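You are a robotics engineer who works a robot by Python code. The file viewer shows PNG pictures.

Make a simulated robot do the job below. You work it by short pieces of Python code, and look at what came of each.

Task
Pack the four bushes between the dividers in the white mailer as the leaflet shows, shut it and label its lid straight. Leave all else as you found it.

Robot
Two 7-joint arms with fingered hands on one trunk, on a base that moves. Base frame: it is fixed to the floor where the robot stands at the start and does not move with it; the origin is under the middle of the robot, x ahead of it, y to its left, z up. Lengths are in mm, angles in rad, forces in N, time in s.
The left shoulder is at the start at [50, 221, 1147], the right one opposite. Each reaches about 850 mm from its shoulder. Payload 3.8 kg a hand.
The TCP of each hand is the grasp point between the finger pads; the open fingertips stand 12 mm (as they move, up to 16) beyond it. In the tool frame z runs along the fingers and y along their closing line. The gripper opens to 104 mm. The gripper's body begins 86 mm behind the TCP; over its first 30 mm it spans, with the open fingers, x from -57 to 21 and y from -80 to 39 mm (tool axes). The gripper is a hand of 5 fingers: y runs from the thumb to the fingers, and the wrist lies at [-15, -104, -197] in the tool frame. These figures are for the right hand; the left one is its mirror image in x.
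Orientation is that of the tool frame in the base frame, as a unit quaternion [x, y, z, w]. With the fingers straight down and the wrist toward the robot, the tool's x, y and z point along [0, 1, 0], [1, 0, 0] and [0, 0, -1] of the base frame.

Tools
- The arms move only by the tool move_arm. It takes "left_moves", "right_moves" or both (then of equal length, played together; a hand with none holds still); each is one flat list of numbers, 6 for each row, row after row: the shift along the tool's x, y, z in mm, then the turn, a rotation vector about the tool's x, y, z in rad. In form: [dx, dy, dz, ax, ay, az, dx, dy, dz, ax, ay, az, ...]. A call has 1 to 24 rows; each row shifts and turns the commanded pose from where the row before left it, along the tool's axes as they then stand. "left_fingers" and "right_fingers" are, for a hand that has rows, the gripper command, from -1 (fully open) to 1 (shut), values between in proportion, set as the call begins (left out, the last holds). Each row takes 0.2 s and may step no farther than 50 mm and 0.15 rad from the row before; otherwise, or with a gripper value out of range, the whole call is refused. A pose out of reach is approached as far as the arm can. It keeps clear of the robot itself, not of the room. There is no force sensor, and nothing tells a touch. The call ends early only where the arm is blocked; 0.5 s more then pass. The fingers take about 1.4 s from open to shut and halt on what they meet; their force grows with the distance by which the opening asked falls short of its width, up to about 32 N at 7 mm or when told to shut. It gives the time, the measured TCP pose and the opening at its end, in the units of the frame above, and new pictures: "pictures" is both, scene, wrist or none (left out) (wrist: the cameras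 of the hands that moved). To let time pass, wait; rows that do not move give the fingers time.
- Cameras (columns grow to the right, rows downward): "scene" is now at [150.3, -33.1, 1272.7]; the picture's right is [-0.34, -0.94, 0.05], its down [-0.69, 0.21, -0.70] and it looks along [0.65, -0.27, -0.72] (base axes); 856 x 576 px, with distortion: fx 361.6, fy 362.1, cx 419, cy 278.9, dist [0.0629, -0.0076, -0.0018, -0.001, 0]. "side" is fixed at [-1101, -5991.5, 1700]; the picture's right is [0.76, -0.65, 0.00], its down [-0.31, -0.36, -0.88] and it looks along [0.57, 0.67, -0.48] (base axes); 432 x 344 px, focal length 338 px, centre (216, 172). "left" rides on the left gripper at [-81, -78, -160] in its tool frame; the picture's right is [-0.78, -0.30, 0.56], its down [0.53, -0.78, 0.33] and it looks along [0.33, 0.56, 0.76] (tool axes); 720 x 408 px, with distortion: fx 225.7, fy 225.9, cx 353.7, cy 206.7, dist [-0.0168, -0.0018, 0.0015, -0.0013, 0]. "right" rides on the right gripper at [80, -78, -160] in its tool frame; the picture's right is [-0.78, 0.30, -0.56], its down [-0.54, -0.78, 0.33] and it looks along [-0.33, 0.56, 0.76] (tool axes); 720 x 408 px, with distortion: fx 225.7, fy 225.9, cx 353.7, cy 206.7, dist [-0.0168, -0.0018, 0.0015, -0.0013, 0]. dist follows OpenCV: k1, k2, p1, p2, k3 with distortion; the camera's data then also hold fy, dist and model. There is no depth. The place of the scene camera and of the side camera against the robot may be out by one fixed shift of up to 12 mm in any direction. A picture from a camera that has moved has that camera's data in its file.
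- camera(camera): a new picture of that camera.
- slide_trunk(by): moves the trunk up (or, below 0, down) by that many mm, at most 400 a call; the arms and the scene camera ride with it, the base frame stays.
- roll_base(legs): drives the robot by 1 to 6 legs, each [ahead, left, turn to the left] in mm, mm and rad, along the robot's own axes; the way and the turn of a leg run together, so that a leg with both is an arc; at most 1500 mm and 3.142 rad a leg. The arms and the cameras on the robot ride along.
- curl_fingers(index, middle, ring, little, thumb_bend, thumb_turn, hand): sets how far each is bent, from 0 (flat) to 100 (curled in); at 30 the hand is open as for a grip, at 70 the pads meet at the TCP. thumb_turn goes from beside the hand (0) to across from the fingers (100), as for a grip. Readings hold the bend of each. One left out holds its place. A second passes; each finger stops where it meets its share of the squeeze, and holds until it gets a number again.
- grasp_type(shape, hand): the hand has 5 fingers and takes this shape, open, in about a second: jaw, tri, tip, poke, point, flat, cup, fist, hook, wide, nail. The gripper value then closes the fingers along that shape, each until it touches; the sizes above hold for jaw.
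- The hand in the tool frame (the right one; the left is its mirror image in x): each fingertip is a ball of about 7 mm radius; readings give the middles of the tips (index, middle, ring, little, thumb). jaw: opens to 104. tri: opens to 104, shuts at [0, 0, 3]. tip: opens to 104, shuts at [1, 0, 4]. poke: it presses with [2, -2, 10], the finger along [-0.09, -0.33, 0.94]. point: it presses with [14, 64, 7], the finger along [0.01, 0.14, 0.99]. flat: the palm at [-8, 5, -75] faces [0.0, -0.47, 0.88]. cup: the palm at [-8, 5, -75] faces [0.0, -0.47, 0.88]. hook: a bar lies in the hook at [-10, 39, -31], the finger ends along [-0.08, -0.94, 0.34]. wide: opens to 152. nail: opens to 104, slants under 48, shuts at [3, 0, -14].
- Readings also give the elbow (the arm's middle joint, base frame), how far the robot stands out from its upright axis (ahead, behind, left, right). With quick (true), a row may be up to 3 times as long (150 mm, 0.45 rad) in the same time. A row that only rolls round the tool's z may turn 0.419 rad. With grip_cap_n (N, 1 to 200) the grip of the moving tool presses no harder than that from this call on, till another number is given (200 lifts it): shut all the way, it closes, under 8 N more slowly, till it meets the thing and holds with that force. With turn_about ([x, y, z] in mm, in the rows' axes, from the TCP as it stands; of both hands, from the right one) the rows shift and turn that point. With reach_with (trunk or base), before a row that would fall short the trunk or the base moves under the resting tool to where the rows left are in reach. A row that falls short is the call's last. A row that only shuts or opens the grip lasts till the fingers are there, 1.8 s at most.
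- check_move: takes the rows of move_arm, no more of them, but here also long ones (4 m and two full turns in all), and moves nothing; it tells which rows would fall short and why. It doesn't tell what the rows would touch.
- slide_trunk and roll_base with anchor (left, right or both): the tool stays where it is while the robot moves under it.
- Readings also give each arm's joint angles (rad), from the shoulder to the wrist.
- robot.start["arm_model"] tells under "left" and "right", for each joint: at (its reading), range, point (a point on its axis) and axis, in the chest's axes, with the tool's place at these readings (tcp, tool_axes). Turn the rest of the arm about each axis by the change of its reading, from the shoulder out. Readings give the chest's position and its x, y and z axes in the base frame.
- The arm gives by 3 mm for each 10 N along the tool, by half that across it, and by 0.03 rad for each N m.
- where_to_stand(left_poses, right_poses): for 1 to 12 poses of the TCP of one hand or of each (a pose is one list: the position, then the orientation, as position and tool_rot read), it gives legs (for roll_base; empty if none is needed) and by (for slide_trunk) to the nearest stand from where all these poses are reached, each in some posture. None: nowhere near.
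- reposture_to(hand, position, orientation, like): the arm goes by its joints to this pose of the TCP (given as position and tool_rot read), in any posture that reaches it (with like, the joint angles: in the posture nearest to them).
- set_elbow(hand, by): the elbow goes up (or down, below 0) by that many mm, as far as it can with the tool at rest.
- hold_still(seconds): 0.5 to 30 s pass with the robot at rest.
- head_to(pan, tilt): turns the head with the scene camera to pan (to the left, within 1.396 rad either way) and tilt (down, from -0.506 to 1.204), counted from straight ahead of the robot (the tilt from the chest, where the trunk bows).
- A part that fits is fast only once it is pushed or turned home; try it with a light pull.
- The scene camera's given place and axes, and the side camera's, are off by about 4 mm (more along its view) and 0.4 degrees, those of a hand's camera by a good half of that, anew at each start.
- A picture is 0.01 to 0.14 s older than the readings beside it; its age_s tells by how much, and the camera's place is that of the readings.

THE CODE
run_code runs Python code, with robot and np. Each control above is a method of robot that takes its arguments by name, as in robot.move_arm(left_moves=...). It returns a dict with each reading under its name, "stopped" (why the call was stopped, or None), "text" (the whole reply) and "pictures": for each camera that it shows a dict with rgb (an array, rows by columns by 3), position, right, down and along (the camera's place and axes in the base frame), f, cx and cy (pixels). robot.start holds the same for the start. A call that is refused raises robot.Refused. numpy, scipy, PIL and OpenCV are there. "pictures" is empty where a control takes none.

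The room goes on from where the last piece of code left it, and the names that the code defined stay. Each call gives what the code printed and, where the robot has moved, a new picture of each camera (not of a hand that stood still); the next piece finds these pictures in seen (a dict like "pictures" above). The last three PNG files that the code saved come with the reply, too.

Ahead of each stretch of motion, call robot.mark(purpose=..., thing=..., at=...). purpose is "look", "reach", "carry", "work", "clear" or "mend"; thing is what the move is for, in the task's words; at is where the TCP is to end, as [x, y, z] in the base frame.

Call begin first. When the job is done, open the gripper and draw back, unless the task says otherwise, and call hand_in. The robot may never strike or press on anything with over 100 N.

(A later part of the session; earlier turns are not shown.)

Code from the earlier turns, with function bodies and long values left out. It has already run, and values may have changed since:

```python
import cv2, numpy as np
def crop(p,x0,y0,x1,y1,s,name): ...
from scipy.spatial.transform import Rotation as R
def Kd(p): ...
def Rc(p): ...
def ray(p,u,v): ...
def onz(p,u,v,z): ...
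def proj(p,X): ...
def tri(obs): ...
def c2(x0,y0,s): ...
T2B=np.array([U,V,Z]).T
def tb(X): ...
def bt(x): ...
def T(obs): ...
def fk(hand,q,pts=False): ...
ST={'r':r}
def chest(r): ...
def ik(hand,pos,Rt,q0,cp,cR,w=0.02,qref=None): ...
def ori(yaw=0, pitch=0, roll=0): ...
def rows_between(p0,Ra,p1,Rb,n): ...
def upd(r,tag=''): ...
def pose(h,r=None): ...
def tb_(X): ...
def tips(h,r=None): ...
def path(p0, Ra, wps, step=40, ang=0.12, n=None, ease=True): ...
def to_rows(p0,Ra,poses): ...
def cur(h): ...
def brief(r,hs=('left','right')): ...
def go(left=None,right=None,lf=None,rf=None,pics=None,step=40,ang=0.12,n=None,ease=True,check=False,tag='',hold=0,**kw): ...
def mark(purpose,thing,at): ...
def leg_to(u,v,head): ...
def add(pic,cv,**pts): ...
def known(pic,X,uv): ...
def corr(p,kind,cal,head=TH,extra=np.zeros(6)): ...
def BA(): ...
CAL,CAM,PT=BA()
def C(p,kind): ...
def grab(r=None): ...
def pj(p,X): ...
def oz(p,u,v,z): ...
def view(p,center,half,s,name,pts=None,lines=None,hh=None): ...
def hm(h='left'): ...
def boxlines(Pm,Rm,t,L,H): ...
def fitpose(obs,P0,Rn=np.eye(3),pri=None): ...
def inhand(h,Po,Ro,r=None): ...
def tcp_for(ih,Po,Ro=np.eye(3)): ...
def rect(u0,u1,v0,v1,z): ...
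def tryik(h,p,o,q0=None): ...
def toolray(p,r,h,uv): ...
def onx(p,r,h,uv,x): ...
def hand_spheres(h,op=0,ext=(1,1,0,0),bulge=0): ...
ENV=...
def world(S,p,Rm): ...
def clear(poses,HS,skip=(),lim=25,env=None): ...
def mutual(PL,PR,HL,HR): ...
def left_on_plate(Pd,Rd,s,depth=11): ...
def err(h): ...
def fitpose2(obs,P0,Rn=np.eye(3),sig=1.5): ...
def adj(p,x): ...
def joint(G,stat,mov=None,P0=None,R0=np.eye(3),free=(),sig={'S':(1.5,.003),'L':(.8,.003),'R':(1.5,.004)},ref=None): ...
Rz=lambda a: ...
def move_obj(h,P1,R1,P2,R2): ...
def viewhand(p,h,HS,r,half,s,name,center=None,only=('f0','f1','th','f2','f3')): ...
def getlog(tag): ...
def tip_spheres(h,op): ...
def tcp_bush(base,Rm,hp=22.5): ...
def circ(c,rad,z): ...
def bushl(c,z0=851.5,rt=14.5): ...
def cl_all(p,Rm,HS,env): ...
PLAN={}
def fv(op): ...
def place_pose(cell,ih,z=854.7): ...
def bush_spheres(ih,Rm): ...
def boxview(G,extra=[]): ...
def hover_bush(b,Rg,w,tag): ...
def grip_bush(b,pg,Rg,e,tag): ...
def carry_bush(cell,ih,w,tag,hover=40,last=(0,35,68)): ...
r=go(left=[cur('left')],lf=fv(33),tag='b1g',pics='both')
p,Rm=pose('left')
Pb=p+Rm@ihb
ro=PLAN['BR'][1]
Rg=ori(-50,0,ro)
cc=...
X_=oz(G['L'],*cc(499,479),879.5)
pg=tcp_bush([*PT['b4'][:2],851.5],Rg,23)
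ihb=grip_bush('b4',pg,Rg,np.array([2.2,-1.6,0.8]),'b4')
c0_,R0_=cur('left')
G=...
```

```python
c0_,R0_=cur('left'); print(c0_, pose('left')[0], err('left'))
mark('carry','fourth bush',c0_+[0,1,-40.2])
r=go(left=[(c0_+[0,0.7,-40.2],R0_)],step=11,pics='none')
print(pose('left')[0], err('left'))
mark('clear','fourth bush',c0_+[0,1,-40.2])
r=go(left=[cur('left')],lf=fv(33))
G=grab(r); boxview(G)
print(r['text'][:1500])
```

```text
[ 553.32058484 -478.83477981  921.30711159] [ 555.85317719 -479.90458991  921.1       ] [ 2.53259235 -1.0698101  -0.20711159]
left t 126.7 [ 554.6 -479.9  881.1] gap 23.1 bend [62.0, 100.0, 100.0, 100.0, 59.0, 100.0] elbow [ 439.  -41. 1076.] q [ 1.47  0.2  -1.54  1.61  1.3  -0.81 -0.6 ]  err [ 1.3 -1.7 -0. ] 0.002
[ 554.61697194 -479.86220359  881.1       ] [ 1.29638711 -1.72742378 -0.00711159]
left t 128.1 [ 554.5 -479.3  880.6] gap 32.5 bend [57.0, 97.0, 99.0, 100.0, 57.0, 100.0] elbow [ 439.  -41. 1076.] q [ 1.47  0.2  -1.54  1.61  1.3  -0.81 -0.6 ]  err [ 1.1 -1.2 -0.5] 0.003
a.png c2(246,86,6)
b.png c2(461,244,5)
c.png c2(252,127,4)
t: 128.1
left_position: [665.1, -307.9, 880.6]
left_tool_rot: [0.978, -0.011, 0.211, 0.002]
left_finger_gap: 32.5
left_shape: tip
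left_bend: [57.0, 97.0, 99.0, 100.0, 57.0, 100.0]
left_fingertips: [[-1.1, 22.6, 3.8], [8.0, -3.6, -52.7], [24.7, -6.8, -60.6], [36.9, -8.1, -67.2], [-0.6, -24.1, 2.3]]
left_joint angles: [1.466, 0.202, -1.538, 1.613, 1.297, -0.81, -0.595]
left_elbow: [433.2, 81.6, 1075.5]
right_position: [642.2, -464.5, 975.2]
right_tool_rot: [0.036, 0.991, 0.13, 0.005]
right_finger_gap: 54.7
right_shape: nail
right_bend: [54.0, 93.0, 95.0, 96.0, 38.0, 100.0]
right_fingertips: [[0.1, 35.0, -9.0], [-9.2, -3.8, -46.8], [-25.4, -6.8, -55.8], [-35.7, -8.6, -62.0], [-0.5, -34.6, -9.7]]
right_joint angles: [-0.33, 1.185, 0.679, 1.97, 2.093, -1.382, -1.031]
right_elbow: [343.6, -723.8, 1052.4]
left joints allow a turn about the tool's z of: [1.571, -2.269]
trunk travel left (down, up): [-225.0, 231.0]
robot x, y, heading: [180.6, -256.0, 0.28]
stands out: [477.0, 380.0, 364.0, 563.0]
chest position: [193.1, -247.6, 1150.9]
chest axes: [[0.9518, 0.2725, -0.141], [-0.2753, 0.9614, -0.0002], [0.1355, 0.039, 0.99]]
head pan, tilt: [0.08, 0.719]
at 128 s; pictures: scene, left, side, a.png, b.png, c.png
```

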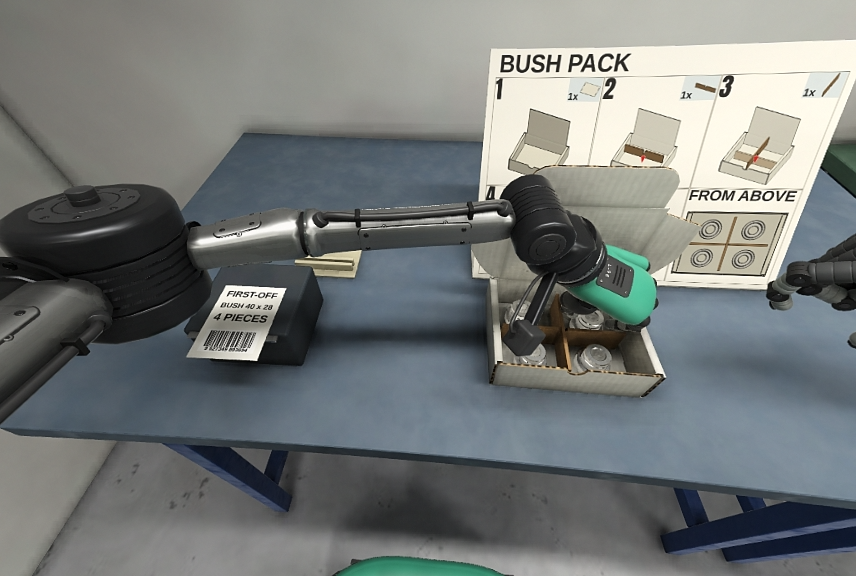

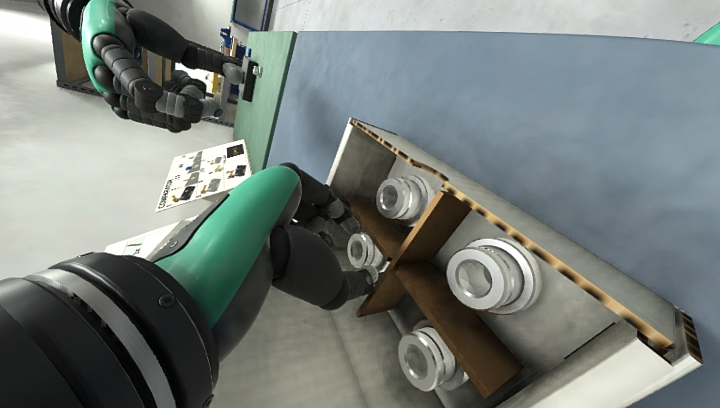

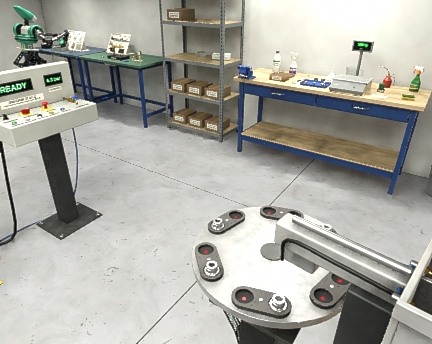

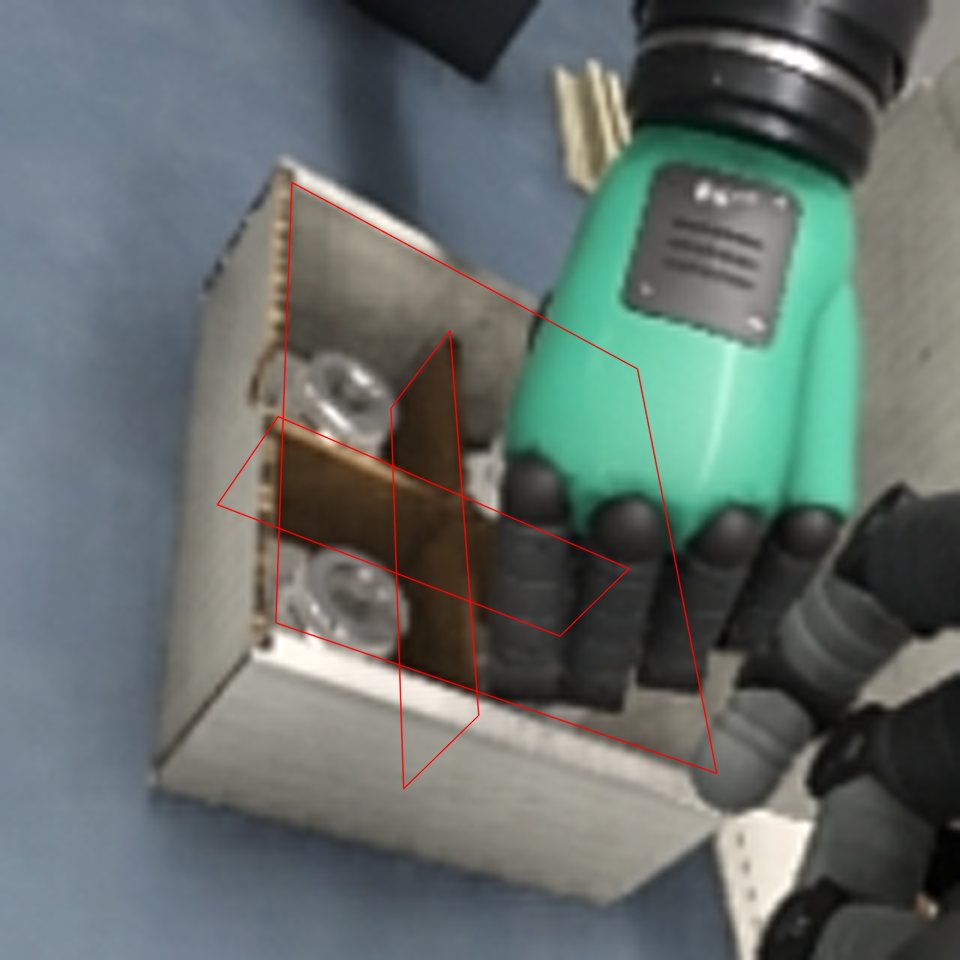

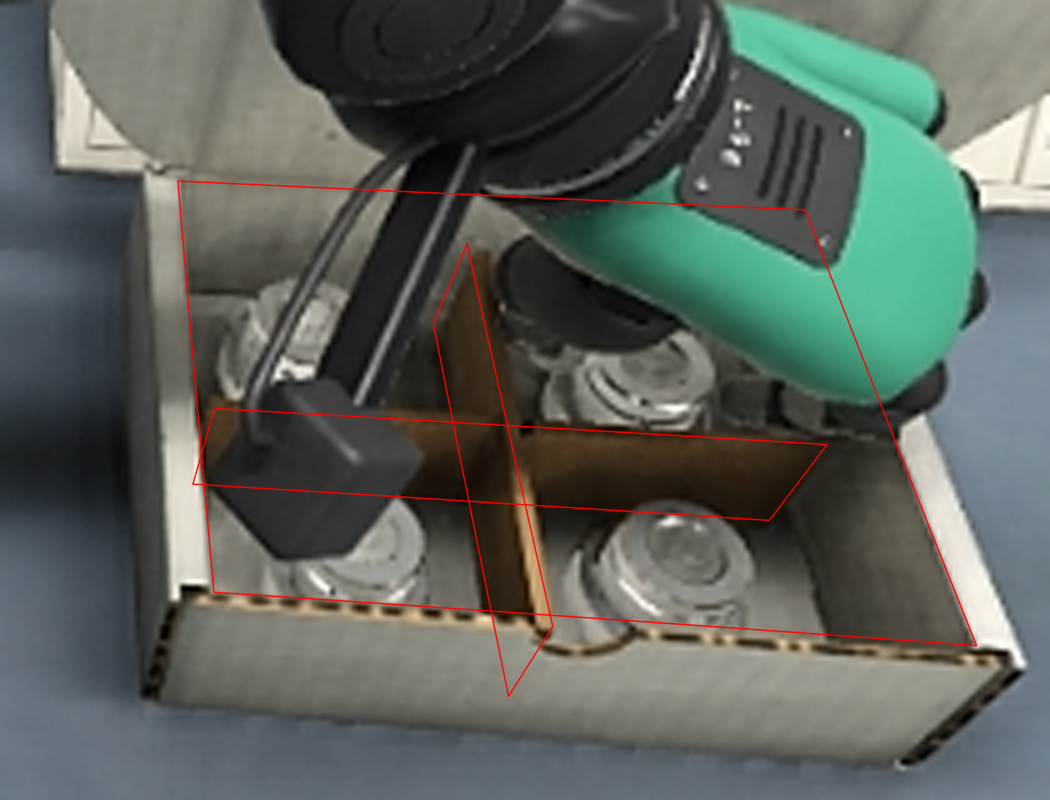

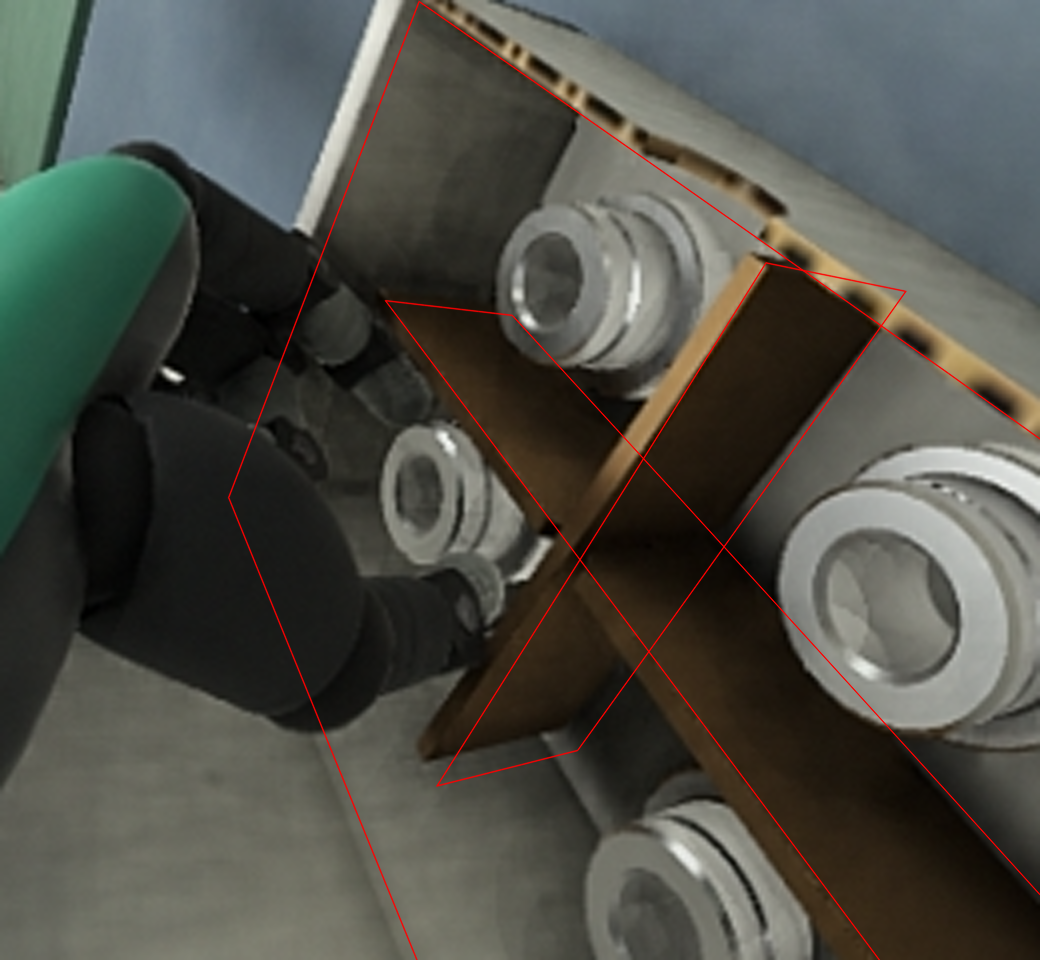

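```python
import inspect
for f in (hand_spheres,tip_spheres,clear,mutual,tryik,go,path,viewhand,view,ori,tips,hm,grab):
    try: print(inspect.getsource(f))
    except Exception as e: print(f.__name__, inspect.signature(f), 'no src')
print(ENV)
np.set_printoptions(precision=1,suppress=True,linewidth=150)
print(np.array(tip_spheres('left',33)) if True else '')
am=robot.start['arm_model']
for h in ('left','right'):
    print(h,{k:(v if k!='joints' else [(j['range']) for j in v]) for k,v in am[h].items()} if isinstance(am[h],dict) else am[h])
```

```text
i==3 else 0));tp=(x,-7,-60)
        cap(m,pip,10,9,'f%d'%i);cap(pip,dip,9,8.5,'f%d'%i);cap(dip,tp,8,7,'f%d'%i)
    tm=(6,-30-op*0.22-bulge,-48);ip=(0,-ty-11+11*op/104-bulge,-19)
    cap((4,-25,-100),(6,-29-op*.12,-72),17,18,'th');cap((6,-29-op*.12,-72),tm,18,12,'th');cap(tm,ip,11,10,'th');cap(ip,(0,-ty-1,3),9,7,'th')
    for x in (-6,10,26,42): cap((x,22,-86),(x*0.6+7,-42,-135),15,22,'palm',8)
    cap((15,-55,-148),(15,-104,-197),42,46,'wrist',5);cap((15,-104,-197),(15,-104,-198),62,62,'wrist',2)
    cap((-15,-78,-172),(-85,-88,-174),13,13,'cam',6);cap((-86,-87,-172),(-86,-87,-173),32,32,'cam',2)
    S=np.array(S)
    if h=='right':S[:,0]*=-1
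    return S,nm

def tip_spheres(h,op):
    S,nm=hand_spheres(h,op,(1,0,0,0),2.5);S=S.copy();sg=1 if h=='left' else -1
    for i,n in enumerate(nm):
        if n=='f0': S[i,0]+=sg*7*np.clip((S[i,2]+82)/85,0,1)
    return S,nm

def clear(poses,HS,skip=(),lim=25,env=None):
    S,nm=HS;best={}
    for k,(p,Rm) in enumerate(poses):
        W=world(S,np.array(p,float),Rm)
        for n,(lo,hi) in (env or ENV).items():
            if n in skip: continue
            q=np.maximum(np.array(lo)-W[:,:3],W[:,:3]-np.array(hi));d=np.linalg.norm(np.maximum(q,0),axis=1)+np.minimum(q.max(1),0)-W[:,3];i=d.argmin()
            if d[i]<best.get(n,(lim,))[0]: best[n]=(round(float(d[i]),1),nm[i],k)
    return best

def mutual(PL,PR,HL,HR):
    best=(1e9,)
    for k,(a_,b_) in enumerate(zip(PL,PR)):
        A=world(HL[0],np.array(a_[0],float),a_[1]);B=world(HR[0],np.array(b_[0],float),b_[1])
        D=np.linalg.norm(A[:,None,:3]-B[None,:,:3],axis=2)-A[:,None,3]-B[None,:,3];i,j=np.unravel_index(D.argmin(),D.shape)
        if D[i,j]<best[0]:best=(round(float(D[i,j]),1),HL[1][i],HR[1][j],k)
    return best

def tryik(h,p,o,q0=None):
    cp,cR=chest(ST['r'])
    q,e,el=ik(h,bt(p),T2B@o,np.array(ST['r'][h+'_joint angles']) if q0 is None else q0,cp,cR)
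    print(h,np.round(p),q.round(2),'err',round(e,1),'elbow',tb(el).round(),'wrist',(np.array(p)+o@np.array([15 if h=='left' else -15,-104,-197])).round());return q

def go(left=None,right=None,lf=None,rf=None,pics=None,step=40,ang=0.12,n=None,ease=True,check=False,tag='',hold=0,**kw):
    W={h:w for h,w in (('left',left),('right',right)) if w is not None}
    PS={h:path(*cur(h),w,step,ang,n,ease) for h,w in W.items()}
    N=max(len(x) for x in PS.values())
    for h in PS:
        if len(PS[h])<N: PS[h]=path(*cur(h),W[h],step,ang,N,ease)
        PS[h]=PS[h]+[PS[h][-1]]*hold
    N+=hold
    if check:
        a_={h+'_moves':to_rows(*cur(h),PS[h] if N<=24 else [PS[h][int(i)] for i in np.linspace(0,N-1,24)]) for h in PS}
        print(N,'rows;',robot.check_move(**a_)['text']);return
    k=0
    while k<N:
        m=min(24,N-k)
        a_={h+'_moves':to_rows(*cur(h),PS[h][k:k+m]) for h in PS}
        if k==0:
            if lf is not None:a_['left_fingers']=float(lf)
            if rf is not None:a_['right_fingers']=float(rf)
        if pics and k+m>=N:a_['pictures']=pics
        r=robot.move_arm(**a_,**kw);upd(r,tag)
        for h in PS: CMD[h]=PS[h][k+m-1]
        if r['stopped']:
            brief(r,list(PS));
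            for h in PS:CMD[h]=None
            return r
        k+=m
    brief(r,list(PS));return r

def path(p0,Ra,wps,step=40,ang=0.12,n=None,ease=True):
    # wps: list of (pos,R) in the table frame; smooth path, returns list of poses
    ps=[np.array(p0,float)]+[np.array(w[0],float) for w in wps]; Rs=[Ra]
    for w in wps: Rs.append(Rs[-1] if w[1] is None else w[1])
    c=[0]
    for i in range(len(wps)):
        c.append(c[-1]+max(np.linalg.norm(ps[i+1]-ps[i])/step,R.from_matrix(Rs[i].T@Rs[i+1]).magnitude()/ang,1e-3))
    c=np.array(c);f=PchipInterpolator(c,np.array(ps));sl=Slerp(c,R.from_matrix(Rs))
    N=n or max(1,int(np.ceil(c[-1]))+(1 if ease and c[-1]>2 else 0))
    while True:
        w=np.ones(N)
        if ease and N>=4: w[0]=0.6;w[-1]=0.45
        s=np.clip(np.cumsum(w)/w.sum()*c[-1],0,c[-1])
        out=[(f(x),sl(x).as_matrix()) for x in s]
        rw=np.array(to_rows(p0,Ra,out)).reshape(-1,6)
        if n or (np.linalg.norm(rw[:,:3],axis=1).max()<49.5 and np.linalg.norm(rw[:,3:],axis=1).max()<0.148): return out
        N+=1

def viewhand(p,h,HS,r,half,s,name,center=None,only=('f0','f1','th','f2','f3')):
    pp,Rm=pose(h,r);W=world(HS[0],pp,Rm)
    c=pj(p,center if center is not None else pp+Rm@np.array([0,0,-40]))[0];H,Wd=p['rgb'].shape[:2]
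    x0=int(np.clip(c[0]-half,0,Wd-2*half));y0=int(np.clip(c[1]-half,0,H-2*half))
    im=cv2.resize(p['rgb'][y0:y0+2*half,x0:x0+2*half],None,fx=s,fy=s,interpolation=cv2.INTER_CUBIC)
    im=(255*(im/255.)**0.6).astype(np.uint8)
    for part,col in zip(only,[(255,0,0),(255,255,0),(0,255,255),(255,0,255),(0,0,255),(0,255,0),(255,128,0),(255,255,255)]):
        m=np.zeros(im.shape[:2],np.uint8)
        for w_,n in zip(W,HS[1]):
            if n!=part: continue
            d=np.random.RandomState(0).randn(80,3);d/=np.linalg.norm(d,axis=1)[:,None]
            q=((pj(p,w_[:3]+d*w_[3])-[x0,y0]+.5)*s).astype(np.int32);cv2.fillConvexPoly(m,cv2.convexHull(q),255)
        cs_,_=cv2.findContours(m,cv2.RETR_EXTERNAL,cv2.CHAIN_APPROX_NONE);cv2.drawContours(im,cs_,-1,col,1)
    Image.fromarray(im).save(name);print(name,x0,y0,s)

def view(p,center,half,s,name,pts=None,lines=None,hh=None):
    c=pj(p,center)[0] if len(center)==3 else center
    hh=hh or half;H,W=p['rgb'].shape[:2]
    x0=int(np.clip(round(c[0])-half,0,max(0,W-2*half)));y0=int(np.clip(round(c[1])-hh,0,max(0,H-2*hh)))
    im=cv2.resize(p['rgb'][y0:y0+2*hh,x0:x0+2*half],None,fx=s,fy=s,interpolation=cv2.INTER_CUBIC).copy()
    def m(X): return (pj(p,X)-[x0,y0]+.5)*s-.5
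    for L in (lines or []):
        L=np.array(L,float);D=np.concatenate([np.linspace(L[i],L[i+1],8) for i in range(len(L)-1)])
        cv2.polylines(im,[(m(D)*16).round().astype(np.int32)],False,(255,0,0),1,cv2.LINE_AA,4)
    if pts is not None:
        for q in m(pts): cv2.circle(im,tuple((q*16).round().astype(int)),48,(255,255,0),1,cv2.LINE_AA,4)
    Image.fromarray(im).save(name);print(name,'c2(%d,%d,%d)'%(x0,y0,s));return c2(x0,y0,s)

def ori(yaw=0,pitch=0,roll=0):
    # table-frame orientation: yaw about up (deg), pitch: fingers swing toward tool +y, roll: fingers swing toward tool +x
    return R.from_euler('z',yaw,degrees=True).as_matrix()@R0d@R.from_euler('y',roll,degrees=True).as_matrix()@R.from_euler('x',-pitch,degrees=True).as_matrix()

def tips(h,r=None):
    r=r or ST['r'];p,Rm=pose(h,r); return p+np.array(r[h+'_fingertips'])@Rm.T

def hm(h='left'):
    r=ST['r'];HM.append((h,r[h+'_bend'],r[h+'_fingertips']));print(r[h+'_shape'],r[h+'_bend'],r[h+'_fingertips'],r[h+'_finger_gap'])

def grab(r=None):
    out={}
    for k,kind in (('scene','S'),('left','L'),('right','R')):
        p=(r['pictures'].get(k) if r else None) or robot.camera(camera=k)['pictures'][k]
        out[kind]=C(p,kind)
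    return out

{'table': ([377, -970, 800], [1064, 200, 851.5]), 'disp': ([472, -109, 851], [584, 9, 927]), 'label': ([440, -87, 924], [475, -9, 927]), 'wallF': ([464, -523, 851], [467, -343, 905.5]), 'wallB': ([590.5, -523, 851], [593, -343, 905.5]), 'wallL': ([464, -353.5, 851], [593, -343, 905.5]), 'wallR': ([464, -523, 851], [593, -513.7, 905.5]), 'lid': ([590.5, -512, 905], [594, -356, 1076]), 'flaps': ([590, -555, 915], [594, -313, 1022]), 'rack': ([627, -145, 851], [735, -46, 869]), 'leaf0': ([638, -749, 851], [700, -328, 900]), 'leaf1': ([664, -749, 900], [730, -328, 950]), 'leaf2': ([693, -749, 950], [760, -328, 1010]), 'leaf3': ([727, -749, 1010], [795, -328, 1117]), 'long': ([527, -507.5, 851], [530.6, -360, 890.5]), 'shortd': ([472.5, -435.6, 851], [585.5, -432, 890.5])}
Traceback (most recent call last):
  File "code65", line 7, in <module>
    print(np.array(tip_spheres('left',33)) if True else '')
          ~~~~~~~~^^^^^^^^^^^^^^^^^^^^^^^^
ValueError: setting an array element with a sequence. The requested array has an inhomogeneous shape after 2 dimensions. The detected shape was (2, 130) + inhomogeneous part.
at 128 s; pictures: none, as the robot has not moved
```

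```python
def point_spheres(h):
    S=[];nm=[]
    def cap(a,b,ra,rb,n_,k=None):
        a=np.array(a,float);b=np.array(b,float);k=k or max(2,int(np.linalg.norm(b-a)/6)+1)
        for s in np.linspace(0,1,k): S.append(np.r_[a+(b-a)*s,ra+(rb-ra)*s]);nm.append(n_)
    cap((-10,26,-82),(-13,54,-47),10,9,'f0');cap((-13,54,-47),(-14,60,-22),9,8.5,'f0');cap((-14,60,-22),(-14,62,-7),8,7,'f0');cap((-14,63,0),(-14,63,0.1),7,7,'tip',1)
    for i,(x,xm) in list(enumerate([(-8,-10),(10,9),(26,27),(40,45)]))[1:]:
        m=(xm,26,-82-(8 if i==3 else 0));pip=(x,24,-36-(10 if i==3 else 0));dip=(x,2,-42-(8 if i==3 else 0));tp=(x,-7,-60)
        cap(m,pip,10,9,'f%d'%i);cap(pip,dip,9,8.5,'f%d'%i);cap(dip,tp,8,7,'f%d'%i)
    cap((4,-25,-100),(0,-30,-72),17,20,'th');cap((0,-30,-72),(-8,-30,-48),20,14,'th');cap((-8,-30,-48),(-12,-12,-26),13,12,'th');cap((-12,-12,-26),(-5,8,-20),11,8,'th')
    for x in (-6,10,26,42): cap((x,22,-86),(x*0.6+7,-42,-135),15,22,'palm',8)
    cap((15,-55,-148),(15,-104,-197),42,46,'wrist',5);cap((15,-104,-197),(15,-104,-198),62,62,'wrist',2)
    cap((-15,-78,-172),(-85,-88,-174),13,13,'cam',6);cap((-86,-87,-172),(-86,-87,-173),32,32,'cam',2)
    S=np.array(S)
    if h=='right':S[:,0]*=-1
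    return S,nm
PSL=point_spheres('left');PSR=point_spheres('right')
TIP={'left':np.array([-14,63,0.]),'right':np.array([14,63,0.])}
def ft(h,tip,Rm): return (np.array(tip,float)-Rm@TIP[h],Rm)
np.set_printoptions(precision=2,suppress=True,linewidth=150)
print('R backstop')
for y,p_ in [(15,30),(20,45),(25,35),(10,55)]:
    P_=ft('right',(583,-397,990),ori(y,p_)); tryik('right',*P_); print('   ',clear([P_],PSR))
print('L pusher')
for y,p_,tp in [(-90,25,(601,-326,995)),(-80,25,(601,-326,995)),(-75,30,(559,-366,995)),(-60,30,(559,-366,995))]:
    P_=ft('left',tp,ori(y,p_)); tryik('left',*P_); print('   ',clear([P_],PSL), mutual([P_],[ft('right',(583,-397,990),ori(20,40))],PSL,PSR))
print('L backstop')
for y,p_ in [(-15,30),(-20,45),(-25,35),(-20,55)]:
    P_=ft('left',(583,-470,990),ori(y,p_)); tryik('left',*P_); print('   ',clear([P_],PSL))
print('R pusher')
for y,p_,tp in [(90,25,(601,-542,995)),(80,25,(601,-542,995)),(75,30,(559,-503,995)),(80,20,(601,-450,1062))]:
    P_=ft('right',tp,ori(y,p_)); tryik('right',*P_); print('   ',clear([P_],PSR))
```

```text
R backstop
right [ 534. -425.  958.] [ 2.4   1.13 -2.55  2.49  0.18 -0.82  1.75] err 40.8 elbow [ 279. -770. 1215.] wrist [ 356. -488. 1077.]
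    {'lid': (0.5, 'tip', 0), 'flaps': (0.0, 'tip', 0)}
right [ 546. -425.  945.] [ 2.04  1.29 -2.55  2.49 -0.73 -0.92  2.07] err 17.1 elbow [ 256. -788. 1153.] wrist [ 351. -512. 1011.]
    {'lid': (0.5, 'tip', 0), 'flaps': (0.0, 'tip', 0)}
right [ 542. -431.  954.] [ 0.01 -0.38  0.21  2.49  0.56 -1.38 -0.75] err 21.3 elbow [ 148. -409.  871.] wrist [ 369. -529. 1056.]
    {'lid': (0.5, 'tip', 0), 'flaps': (0.0, 'tip', 0)}
right [ 550. -417.  938.] [-0.51 -0.38 -0.1   2.49  0.77 -0.47 -1.08] err 0.0 elbow [  17. -401.  913.] wrist [ 335. -470.  966.]
    {'lid': (0.5, 'tip', 0), 'flaps': (0.0, 'tip', 0)}
L pusher
left [ 615. -269.  968.] [ 1.21  0.72 -1.01  1.6   2.04 -1.07 -0.98] err 0.0 elbow [ 371.  104. 1046.] wrist [ 630.  -91. 1103.]
    {'lid': (23.8, 'tip', 0), 'flaps': (-1.5, 'f0', 0)} (59.4, 'tip', 'tip', 0)
left [ 605. -267.  968.] [ 1.22  0.85 -1.09  1.79  1.96 -0.85 -0.77] err 0.0 elbow [ 350.  133. 1058.] wrist [ 589.  -90. 1103.]
    {'lid': (23.8, 'tip', 0), 'flaps': (-3.6, 'f0', 0)} (59.4, 'tip', 'tip', 0)
left [ 558. -310.  964.] [ 1.24  0.93 -1.23  2.04  1.77 -0.54 -0.51] err 0.0 elbow [ 337.  147. 1064.] wrist [ 524. -124. 1082.]
    {'lid': (24.5, 'tip', 0), 'flaps': (0.4, 'f2', 0)} (23.2, 'tip', 'f0', 0)
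left [ 544. -312.  964.] [ 1.04  0.94 -1.09  2.26  0.98 -0.59  0.26] err 0.0 elbow [ 316.  151. 1037.] wrist [ 463. -141. 1082.]
    {'lid': (24.5, 'tip', 0), 'flaps': (16.2, 'f2', 0)} (23.2, 'tip', 'f0', 0)
L backstop
left [ 534. -442.  958.] [ 1.    0.09 -1.33  2.05 -0.21 -1.65  1.15] err 0.0 elbow [383. -73. 958.] wrist [ 356. -379. 1077.]
    {'lid': (0.5, 'tip', 0), 'flaps': (0.0, 'tip', 0)}
left [ 546. -442.  945.] [ 0.81  0.21 -1.36  2.07 -0.58 -1.33  1.18] err 0.0 elbow [343. -38. 921.] wrist [ 351. -355. 1011.]
    {'lid': (0.5, 'tip', 0), 'flaps': (0.0, 'tip', 0)}
left [ 542. -436.  954.] [ 0.79  0.2  -1.21  2.13 -0.29 -1.34  0.94] err 0.0 elbow [341. -40. 919.] wrist [ 369. -338. 1056.]
    {'lid': (0.5, 'tip', 0), 'flaps': (0.0, 'tip', 0)}
left [ 554. -444.  938.] [ 0.91  0.25 -1.53  1.99 -0.78 -1.31  1.42] err 0.0 elbow [359. -27. 937.] wrist [ 351. -355.  966.]
    {'lid': (0.5, 'tip', 0), 'flaps': (0.0, 'tip', 0)}
R pusher
right [ 615. -599.  968.] [ 0.87  0.72 -0.09  1.21  1.8  -1.9  -1.3 ] err 0.0 elbow [ 326. -703. 1000.] wrist [ 630. -777. 1103.]
    {'lid': (23.8, 'tip', 0), 'flaps': (-1.5, 'f0', 0)}
right [ 605. -601.  968.] [ 0.68  0.83 -0.03  1.42  1.88 -1.7  -1.17] err 0.0 elbow [ 283. -727.  991.] wrist [ 589. -778. 1103.]
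    {'lid': (23.8, 'tip', 0), 'flaps': (-3.6, 'f0', 0)}
right [ 558. -559.  964.] [ 0.28  0.97  0.11  1.77  2.07 -1.39 -1.11] err 0.0 elbow [ 208. -755.  989.] wrist [ 524. -745. 1082.]
    {'lid': (24.5, 'tip', 0), 'flaps': (1.2, 'f2', 0)}
right [ 605. -511. 1040.] [-0.82  1.96  0.94  1.64  2.74 -1.06 -1.31] err 0.0 elbow [ 276. -773. 1208.] wrist [ 591. -676. 1190.]
    {'lid': (-4.8, 'th', 0)}
at 128 s; pictures: none, as the robot has not moved
```

```python
def ikq(h,p,o,q0,sh=(0,0,0)):
    cp,cR=chest(ST['r'])
    q,e,el=ik(h,bt(np.array(p)-sh),T2B@o,np.array(q0),cp,cR)
    return q,e,tb(el)+sh
def seq(h,poses,sh=(0,0,0),q0=None,sub=6):
    q=np.array(ST['r'][h+'_joint angles']) if q0 is None else q0
    p0,Ra=cur(h)
    for nm_,(p,o) in poses:
        for pp,oo in path(p0,Ra,[(p,o)],n=sub,ease=False): q,e,el=ikq(h,pp,oo,q,np.array(sh))
        print('  ',h,nm_,q.round(2),'err',round(e,1),'elbow',el.round()); p0,Ra=p,o
KL=[('push0',ft('left',(601,-326,995),ori(-80,25))),('push1',ft('left',(559,-366,995),ori(-70,28))),('back',ft('left',(583,-470,990),ori(-20,45))),
    ('guide',ft('left',(459,-433,915),ori(-20,45))),('pick',(np.array([448,-48,926.]),ori(-15,75))),('place',(np.array([488,-433,940.]),ori(-15,65)))]
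KR=[('back',ft('right',(583,-397,990),ori(20,45))),('push0',ft('right',(601,-542,995),ori(78,25))),('push1',ft('right',(559,-503,995),ori(70,28))),('tuck',ft('right',(601,-450,1062),ori(78,20))),('press',ft('right',(480,-433,915),ori(60,20)))]
for sh in [(-70,0,0),(-90,0,0),(-90,-40,0),(-110,-40,0)]:
    print(sh); seq('left',KL,sh); seq('right',KR,sh)
def pq(P_): return list(bt(P_[0]))+list(R.from_matrix(T2B@P_[1]).as_quat())
r=robot.where_to_stand(left_poses=[pq(x[1]) for x in KL],right_poses=[pq(x[1]) for x in KR]); print(r['text'])
```

```text
(-70, 0, 0)
   left push0 [ 1.29  0.67 -1.07  1.45  2.   -0.97 -0.92] err 0.0 elbow [ 316.   90. 1057.]
   left push1 [ 1.25  0.8  -1.18  1.83  1.7  -0.62 -0.47] err 0.0 elbow [ 292.  120. 1057.]
   left back [ 0.57  0.06 -1.02  1.9  -0.6  -1.01  0.89] err 0.0 elbow [224. -78. 886.]
   left guide [ 0.26  0.3  -1.21  2.13 -0.97 -1.03  1.1 ] err 0.0 elbow [131. -11. 861.]
   left pick [ 0.09  1.5  -0.98  2.24 -1.69 -1.28  2.54] err 0.0 elbow [ 101.  220. 1100.]
   left place [ 0.42  0.15 -1.21  1.9  -1.32 -0.99  1.38] err 0.0 elbow [177. -53. 866.]
   right back [-0.03  0.32 -0.1   2.35  0.36 -0.68 -0.01] err 0.0 elbow [  69. -602.  867.]
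   right push0 [ 0.98  0.71 -0.18  1.08  1.74 -1.72 -1.26] err 0.0 elbow [ 273. -698. 1016.]
   right push1 [ 0.57  0.76  0.03  1.58  1.79 -1.49 -1.02] err 0.0 elbow [ 200. -715.  966.]
   right tuck [ 1.08  0.64 -0.27  1.33  1.67 -1.67 -0.93] err 0.0 elbow [ 296. -680. 1027.]
   right press [ 0.03  0.71  0.17  2.15  1.47 -1.24 -0.73] err 0.0 elbow [  92. -706.  926.]
(-90, 0, 0)
   left push0 [ 1.3   0.6  -1.05  1.34  2.   -1.01 -0.97] err 0.0 elbow [ 307.   74. 1056.]
   left push1 [ 1.25  0.75 -1.15  1.75  1.73 -0.66 -0.53] err 0.0 elbow [ 280.  108. 1052.]
   left back [ 0.58  0.03 -0.97  1.84 -0.57 -0.96  0.86] err 0.0 elbow [207. -85. 888.]
   left guide [ 0.25  0.27 -1.14  2.1  -0.94 -0.97  1.07] err 0.0 elbow [109. -20. 859.]
   left pick [-0.    1.45 -0.82  2.2  -1.69 -1.2   2.56] err 0.0 elbow [  79.  217. 1086.]
   left place [ 0.4   0.12 -1.14  1.86 -1.33 -0.91  1.38] err 0.0 elbow [153. -62. 865.]
   right back [ 0.04  0.26 -0.09  2.28  0.4  -0.7  -0.1 ] err 0.0 elbow [  66. -584.  861.]
   right push0 [ 1.07  0.64 -0.17  0.94  1.65 -1.76 -1.32] err 0.0 elbow [ 275. -682. 1027.]
   right push1 [ 0.65  0.68  0.03  1.49  1.71 -1.55 -1.03] err 0.0 elbow [ 203. -697.  963.]
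   right tuck [ 1.14  0.56 -0.25  1.21  1.59 -1.71 -0.98] err 0.0 elbow [ 293. -662. 1034.]
   right press [ 0.13  0.64  0.14  2.08  1.42 -1.31 -0.74] err 0.0 elbow [  94. -689.  913.]
(-90, -40, 0)
   left push0 [ 1.29  0.68 -1.04  1.33  2.07 -1.06 -1.03] err 0.0 elbow [ 295.   53. 1060.]
   left push1 [ 1.22  0.84 -1.12  1.76  1.86 -0.69 -0.65] err 0.0 elbow [ 262.   90. 1056.]
   left back [ 0.52  0.13 -0.91  1.95 -0.51 -0.93  0.8 ] err 0.0 elbow [193. -96. 881.]
   left guide [ 0.14  0.36 -1.03  2.2  -0.91 -0.89  1.03] err 0.0 elbow [ 82. -31. 863.]
   left pick [-0.23  1.55 -0.62  2.15 -1.69 -1.28  2.69] err 0.0 elbow [  81.  182. 1116.]
   left place [ 0.3   0.21 -1.04  1.97 -1.33 -0.83  1.36] err 0.0 elbow [128. -75. 860.]
   right back [ 0.06  0.17 -0.2   2.27  0.24 -0.72 -0.05] err 0.0 elbow [  73. -596.  856.]
   right push0 [ 1.01  0.6  -0.18  1.08  1.65 -1.69 -1.23] err 0.0 elbow [ 271. -714. 1011.]
   right push1 [ 0.64  0.64 -0.02  1.58  1.67 -1.48 -0.96] err 0.0 elbow [ 204. -727.  955.]
   right tuck [ 1.13  0.52 -0.28  1.28  1.56 -1.66 -0.91] err 0.0 elbow [ 297. -689. 1027.]
   right press [ 0.17  0.64  0.02  2.13  1.34 -1.25 -0.65] err 0.0 elbow [ 103. -726.  912.]
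(-110, -40, 0)
   left push0 [ 1.31  0.61 -1.02  1.21  2.05 -1.1  -1.07] err 0.0 elbow [ 287.   36. 1061.]
   left push1 [ 1.22  0.79 -1.09  1.67  1.87 -0.73 -0.7 ] err 0.0 elbow [ 252.   78. 1051.]
   left back [ 0.54  0.09 -0.86  1.89 -0.48 -0.89  0.77] err 0.0 elbow [ 178. -105.  883.]
   left guide [ 0.13  0.31 -0.96  2.16 -0.86 -0.83  0.97] err 0.0 elbow [ 62. -43. 860.]
   left pick [-0.44  1.43 -0.31  2.11 -1.74 -1.13  2.71] err 0.0 elbow [  43.  178. 1088.]
   left place [ 0.25  0.13 -0.94  1.93 -1.36 -0.71  1.34] err 0.0 elbow [ 95. -96. 856.]
   right back [ 0.12  0.14 -0.19  2.2   0.27 -0.72 -0.09] err 0.0 elbow [  71. -588.  855.]
   right push0 [ 1.11  0.55 -0.18  0.93  1.59 -1.71 -1.29] err 0.0 elbow [ 270. -700. 1026.]
   right push1 [ 0.72  0.59 -0.03  1.49  1.62 -1.52 -0.99] err 0.0 elbow [ 204. -714.  958.]
   right tuck [ 1.19  0.46 -0.27  1.16  1.51 -1.68 -0.97] err 0.0 elbow [ 291. -675. 1038.]
   right press [ 0.25  0.58 -0.    2.06  1.31 -1.29 -0.67] err 0.0 elbow [ 102. -713.  906.]
legs: [[0.0, -75.0, 0.0]]
by: 100.0
at 128 s; pictures: scene, side
```

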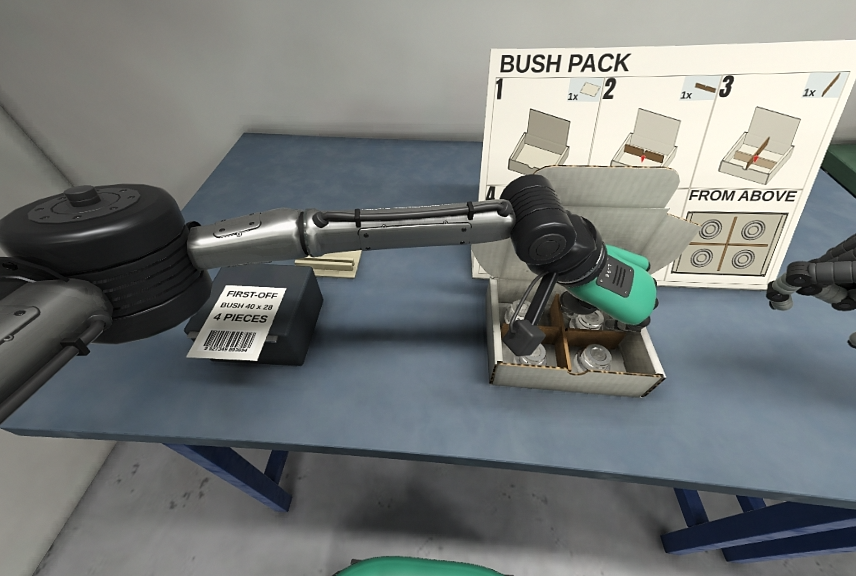

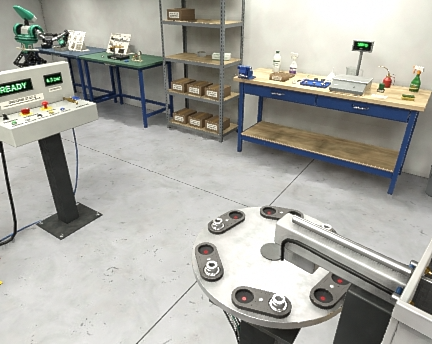

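```python
c0_,R0_=cur('left')
WP=[(c0_+[-1,0,28],R0_),(c0_+[-22,12,72],ori(-103,4,20)),(np.array([510,-370,985.]),ori(-90,16,8)),(np.array([525,-215,985.]),ori(-80,25))]
PL=path(c0_,R0_,WP,step=32)
print(len(PL)); 
for k in range(0,len(PL)): print(k,PL[k][0].round(),clear([PL[k]],tip_spheres('left',33),lim=14))
go(left=WP,step=32,check=True)
```

```text
12
0 [ 553. -478.  900.] {'wallR': (2.5, 'f0', 0), 'lid': (9.4, 'wrist', 0), 'flaps': (13.9, 'f3', 0), 'long': (9.2, 'f0', 0), 'shortd': (12.9, 'th', 0)}
1 [ 545. -475.  930.] {}
2 [ 531. -466.  954.] {}
3 [ 522. -446.  968.] {}
4 [ 515. -414.  979.] {}
5 [ 510. -381.  985.] {}
6 [ 510. -351.  985.] {}
7 [ 511. -321.  985.] {}
8 [ 512. -291.  985.] {}
9 [ 516. -260.  985.] {}
10 [ 521. -229.  985.] {}
11 [ 525. -215.  985.] {}
12 rows; every row is in reach
left fingertips at the last pose, as now bent (base frame): [[575.0, -84.0, 992.0], [562.0, -37.0, 1032.0], [574.0, -24.0, 1038.0], [584.0, -16.0, 1043.0], [557.0, -45.0, 973.0]]
at 128 s; pictures: scene, side
```

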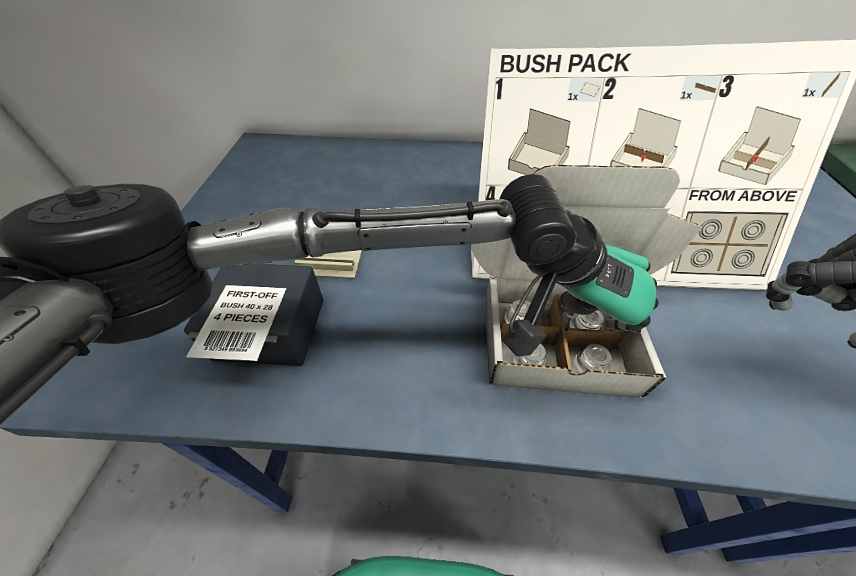

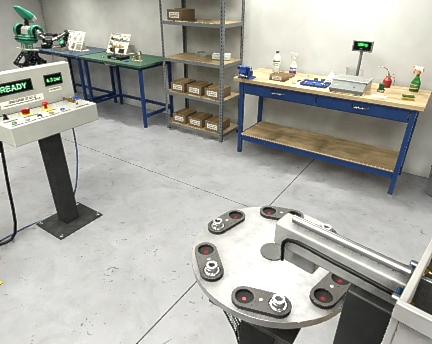

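```python
mark('clear','fourth bush',WP[-1][0])
r=go(left=WP,step=32,pics='both')
G=grab(r); G_packed=G; boxview(G)
view(G['S'],np.array([560,-434,975.]),135,4,'d.png')
```

```text
left t 131.2 [ 527.  -216.1  985.2] gap 33.6 bend [56.0, 93.0, 95.0, 96.0, 57.0, 100.0] elbow [ 276.  189. 1090.] q [ 1.17  1.19 -1.05  2.11  2.09 -0.79 -0.79]  err [ 2.  -1.1  0.2] 0.004
a.png c2(246,86,6)
b.png c2(460,244,5)
c.png c2(243,142,4)
d.png c2(444,128,4)
at 131 s; pictures: scene, left, side, b.png, c.png, d.png
```

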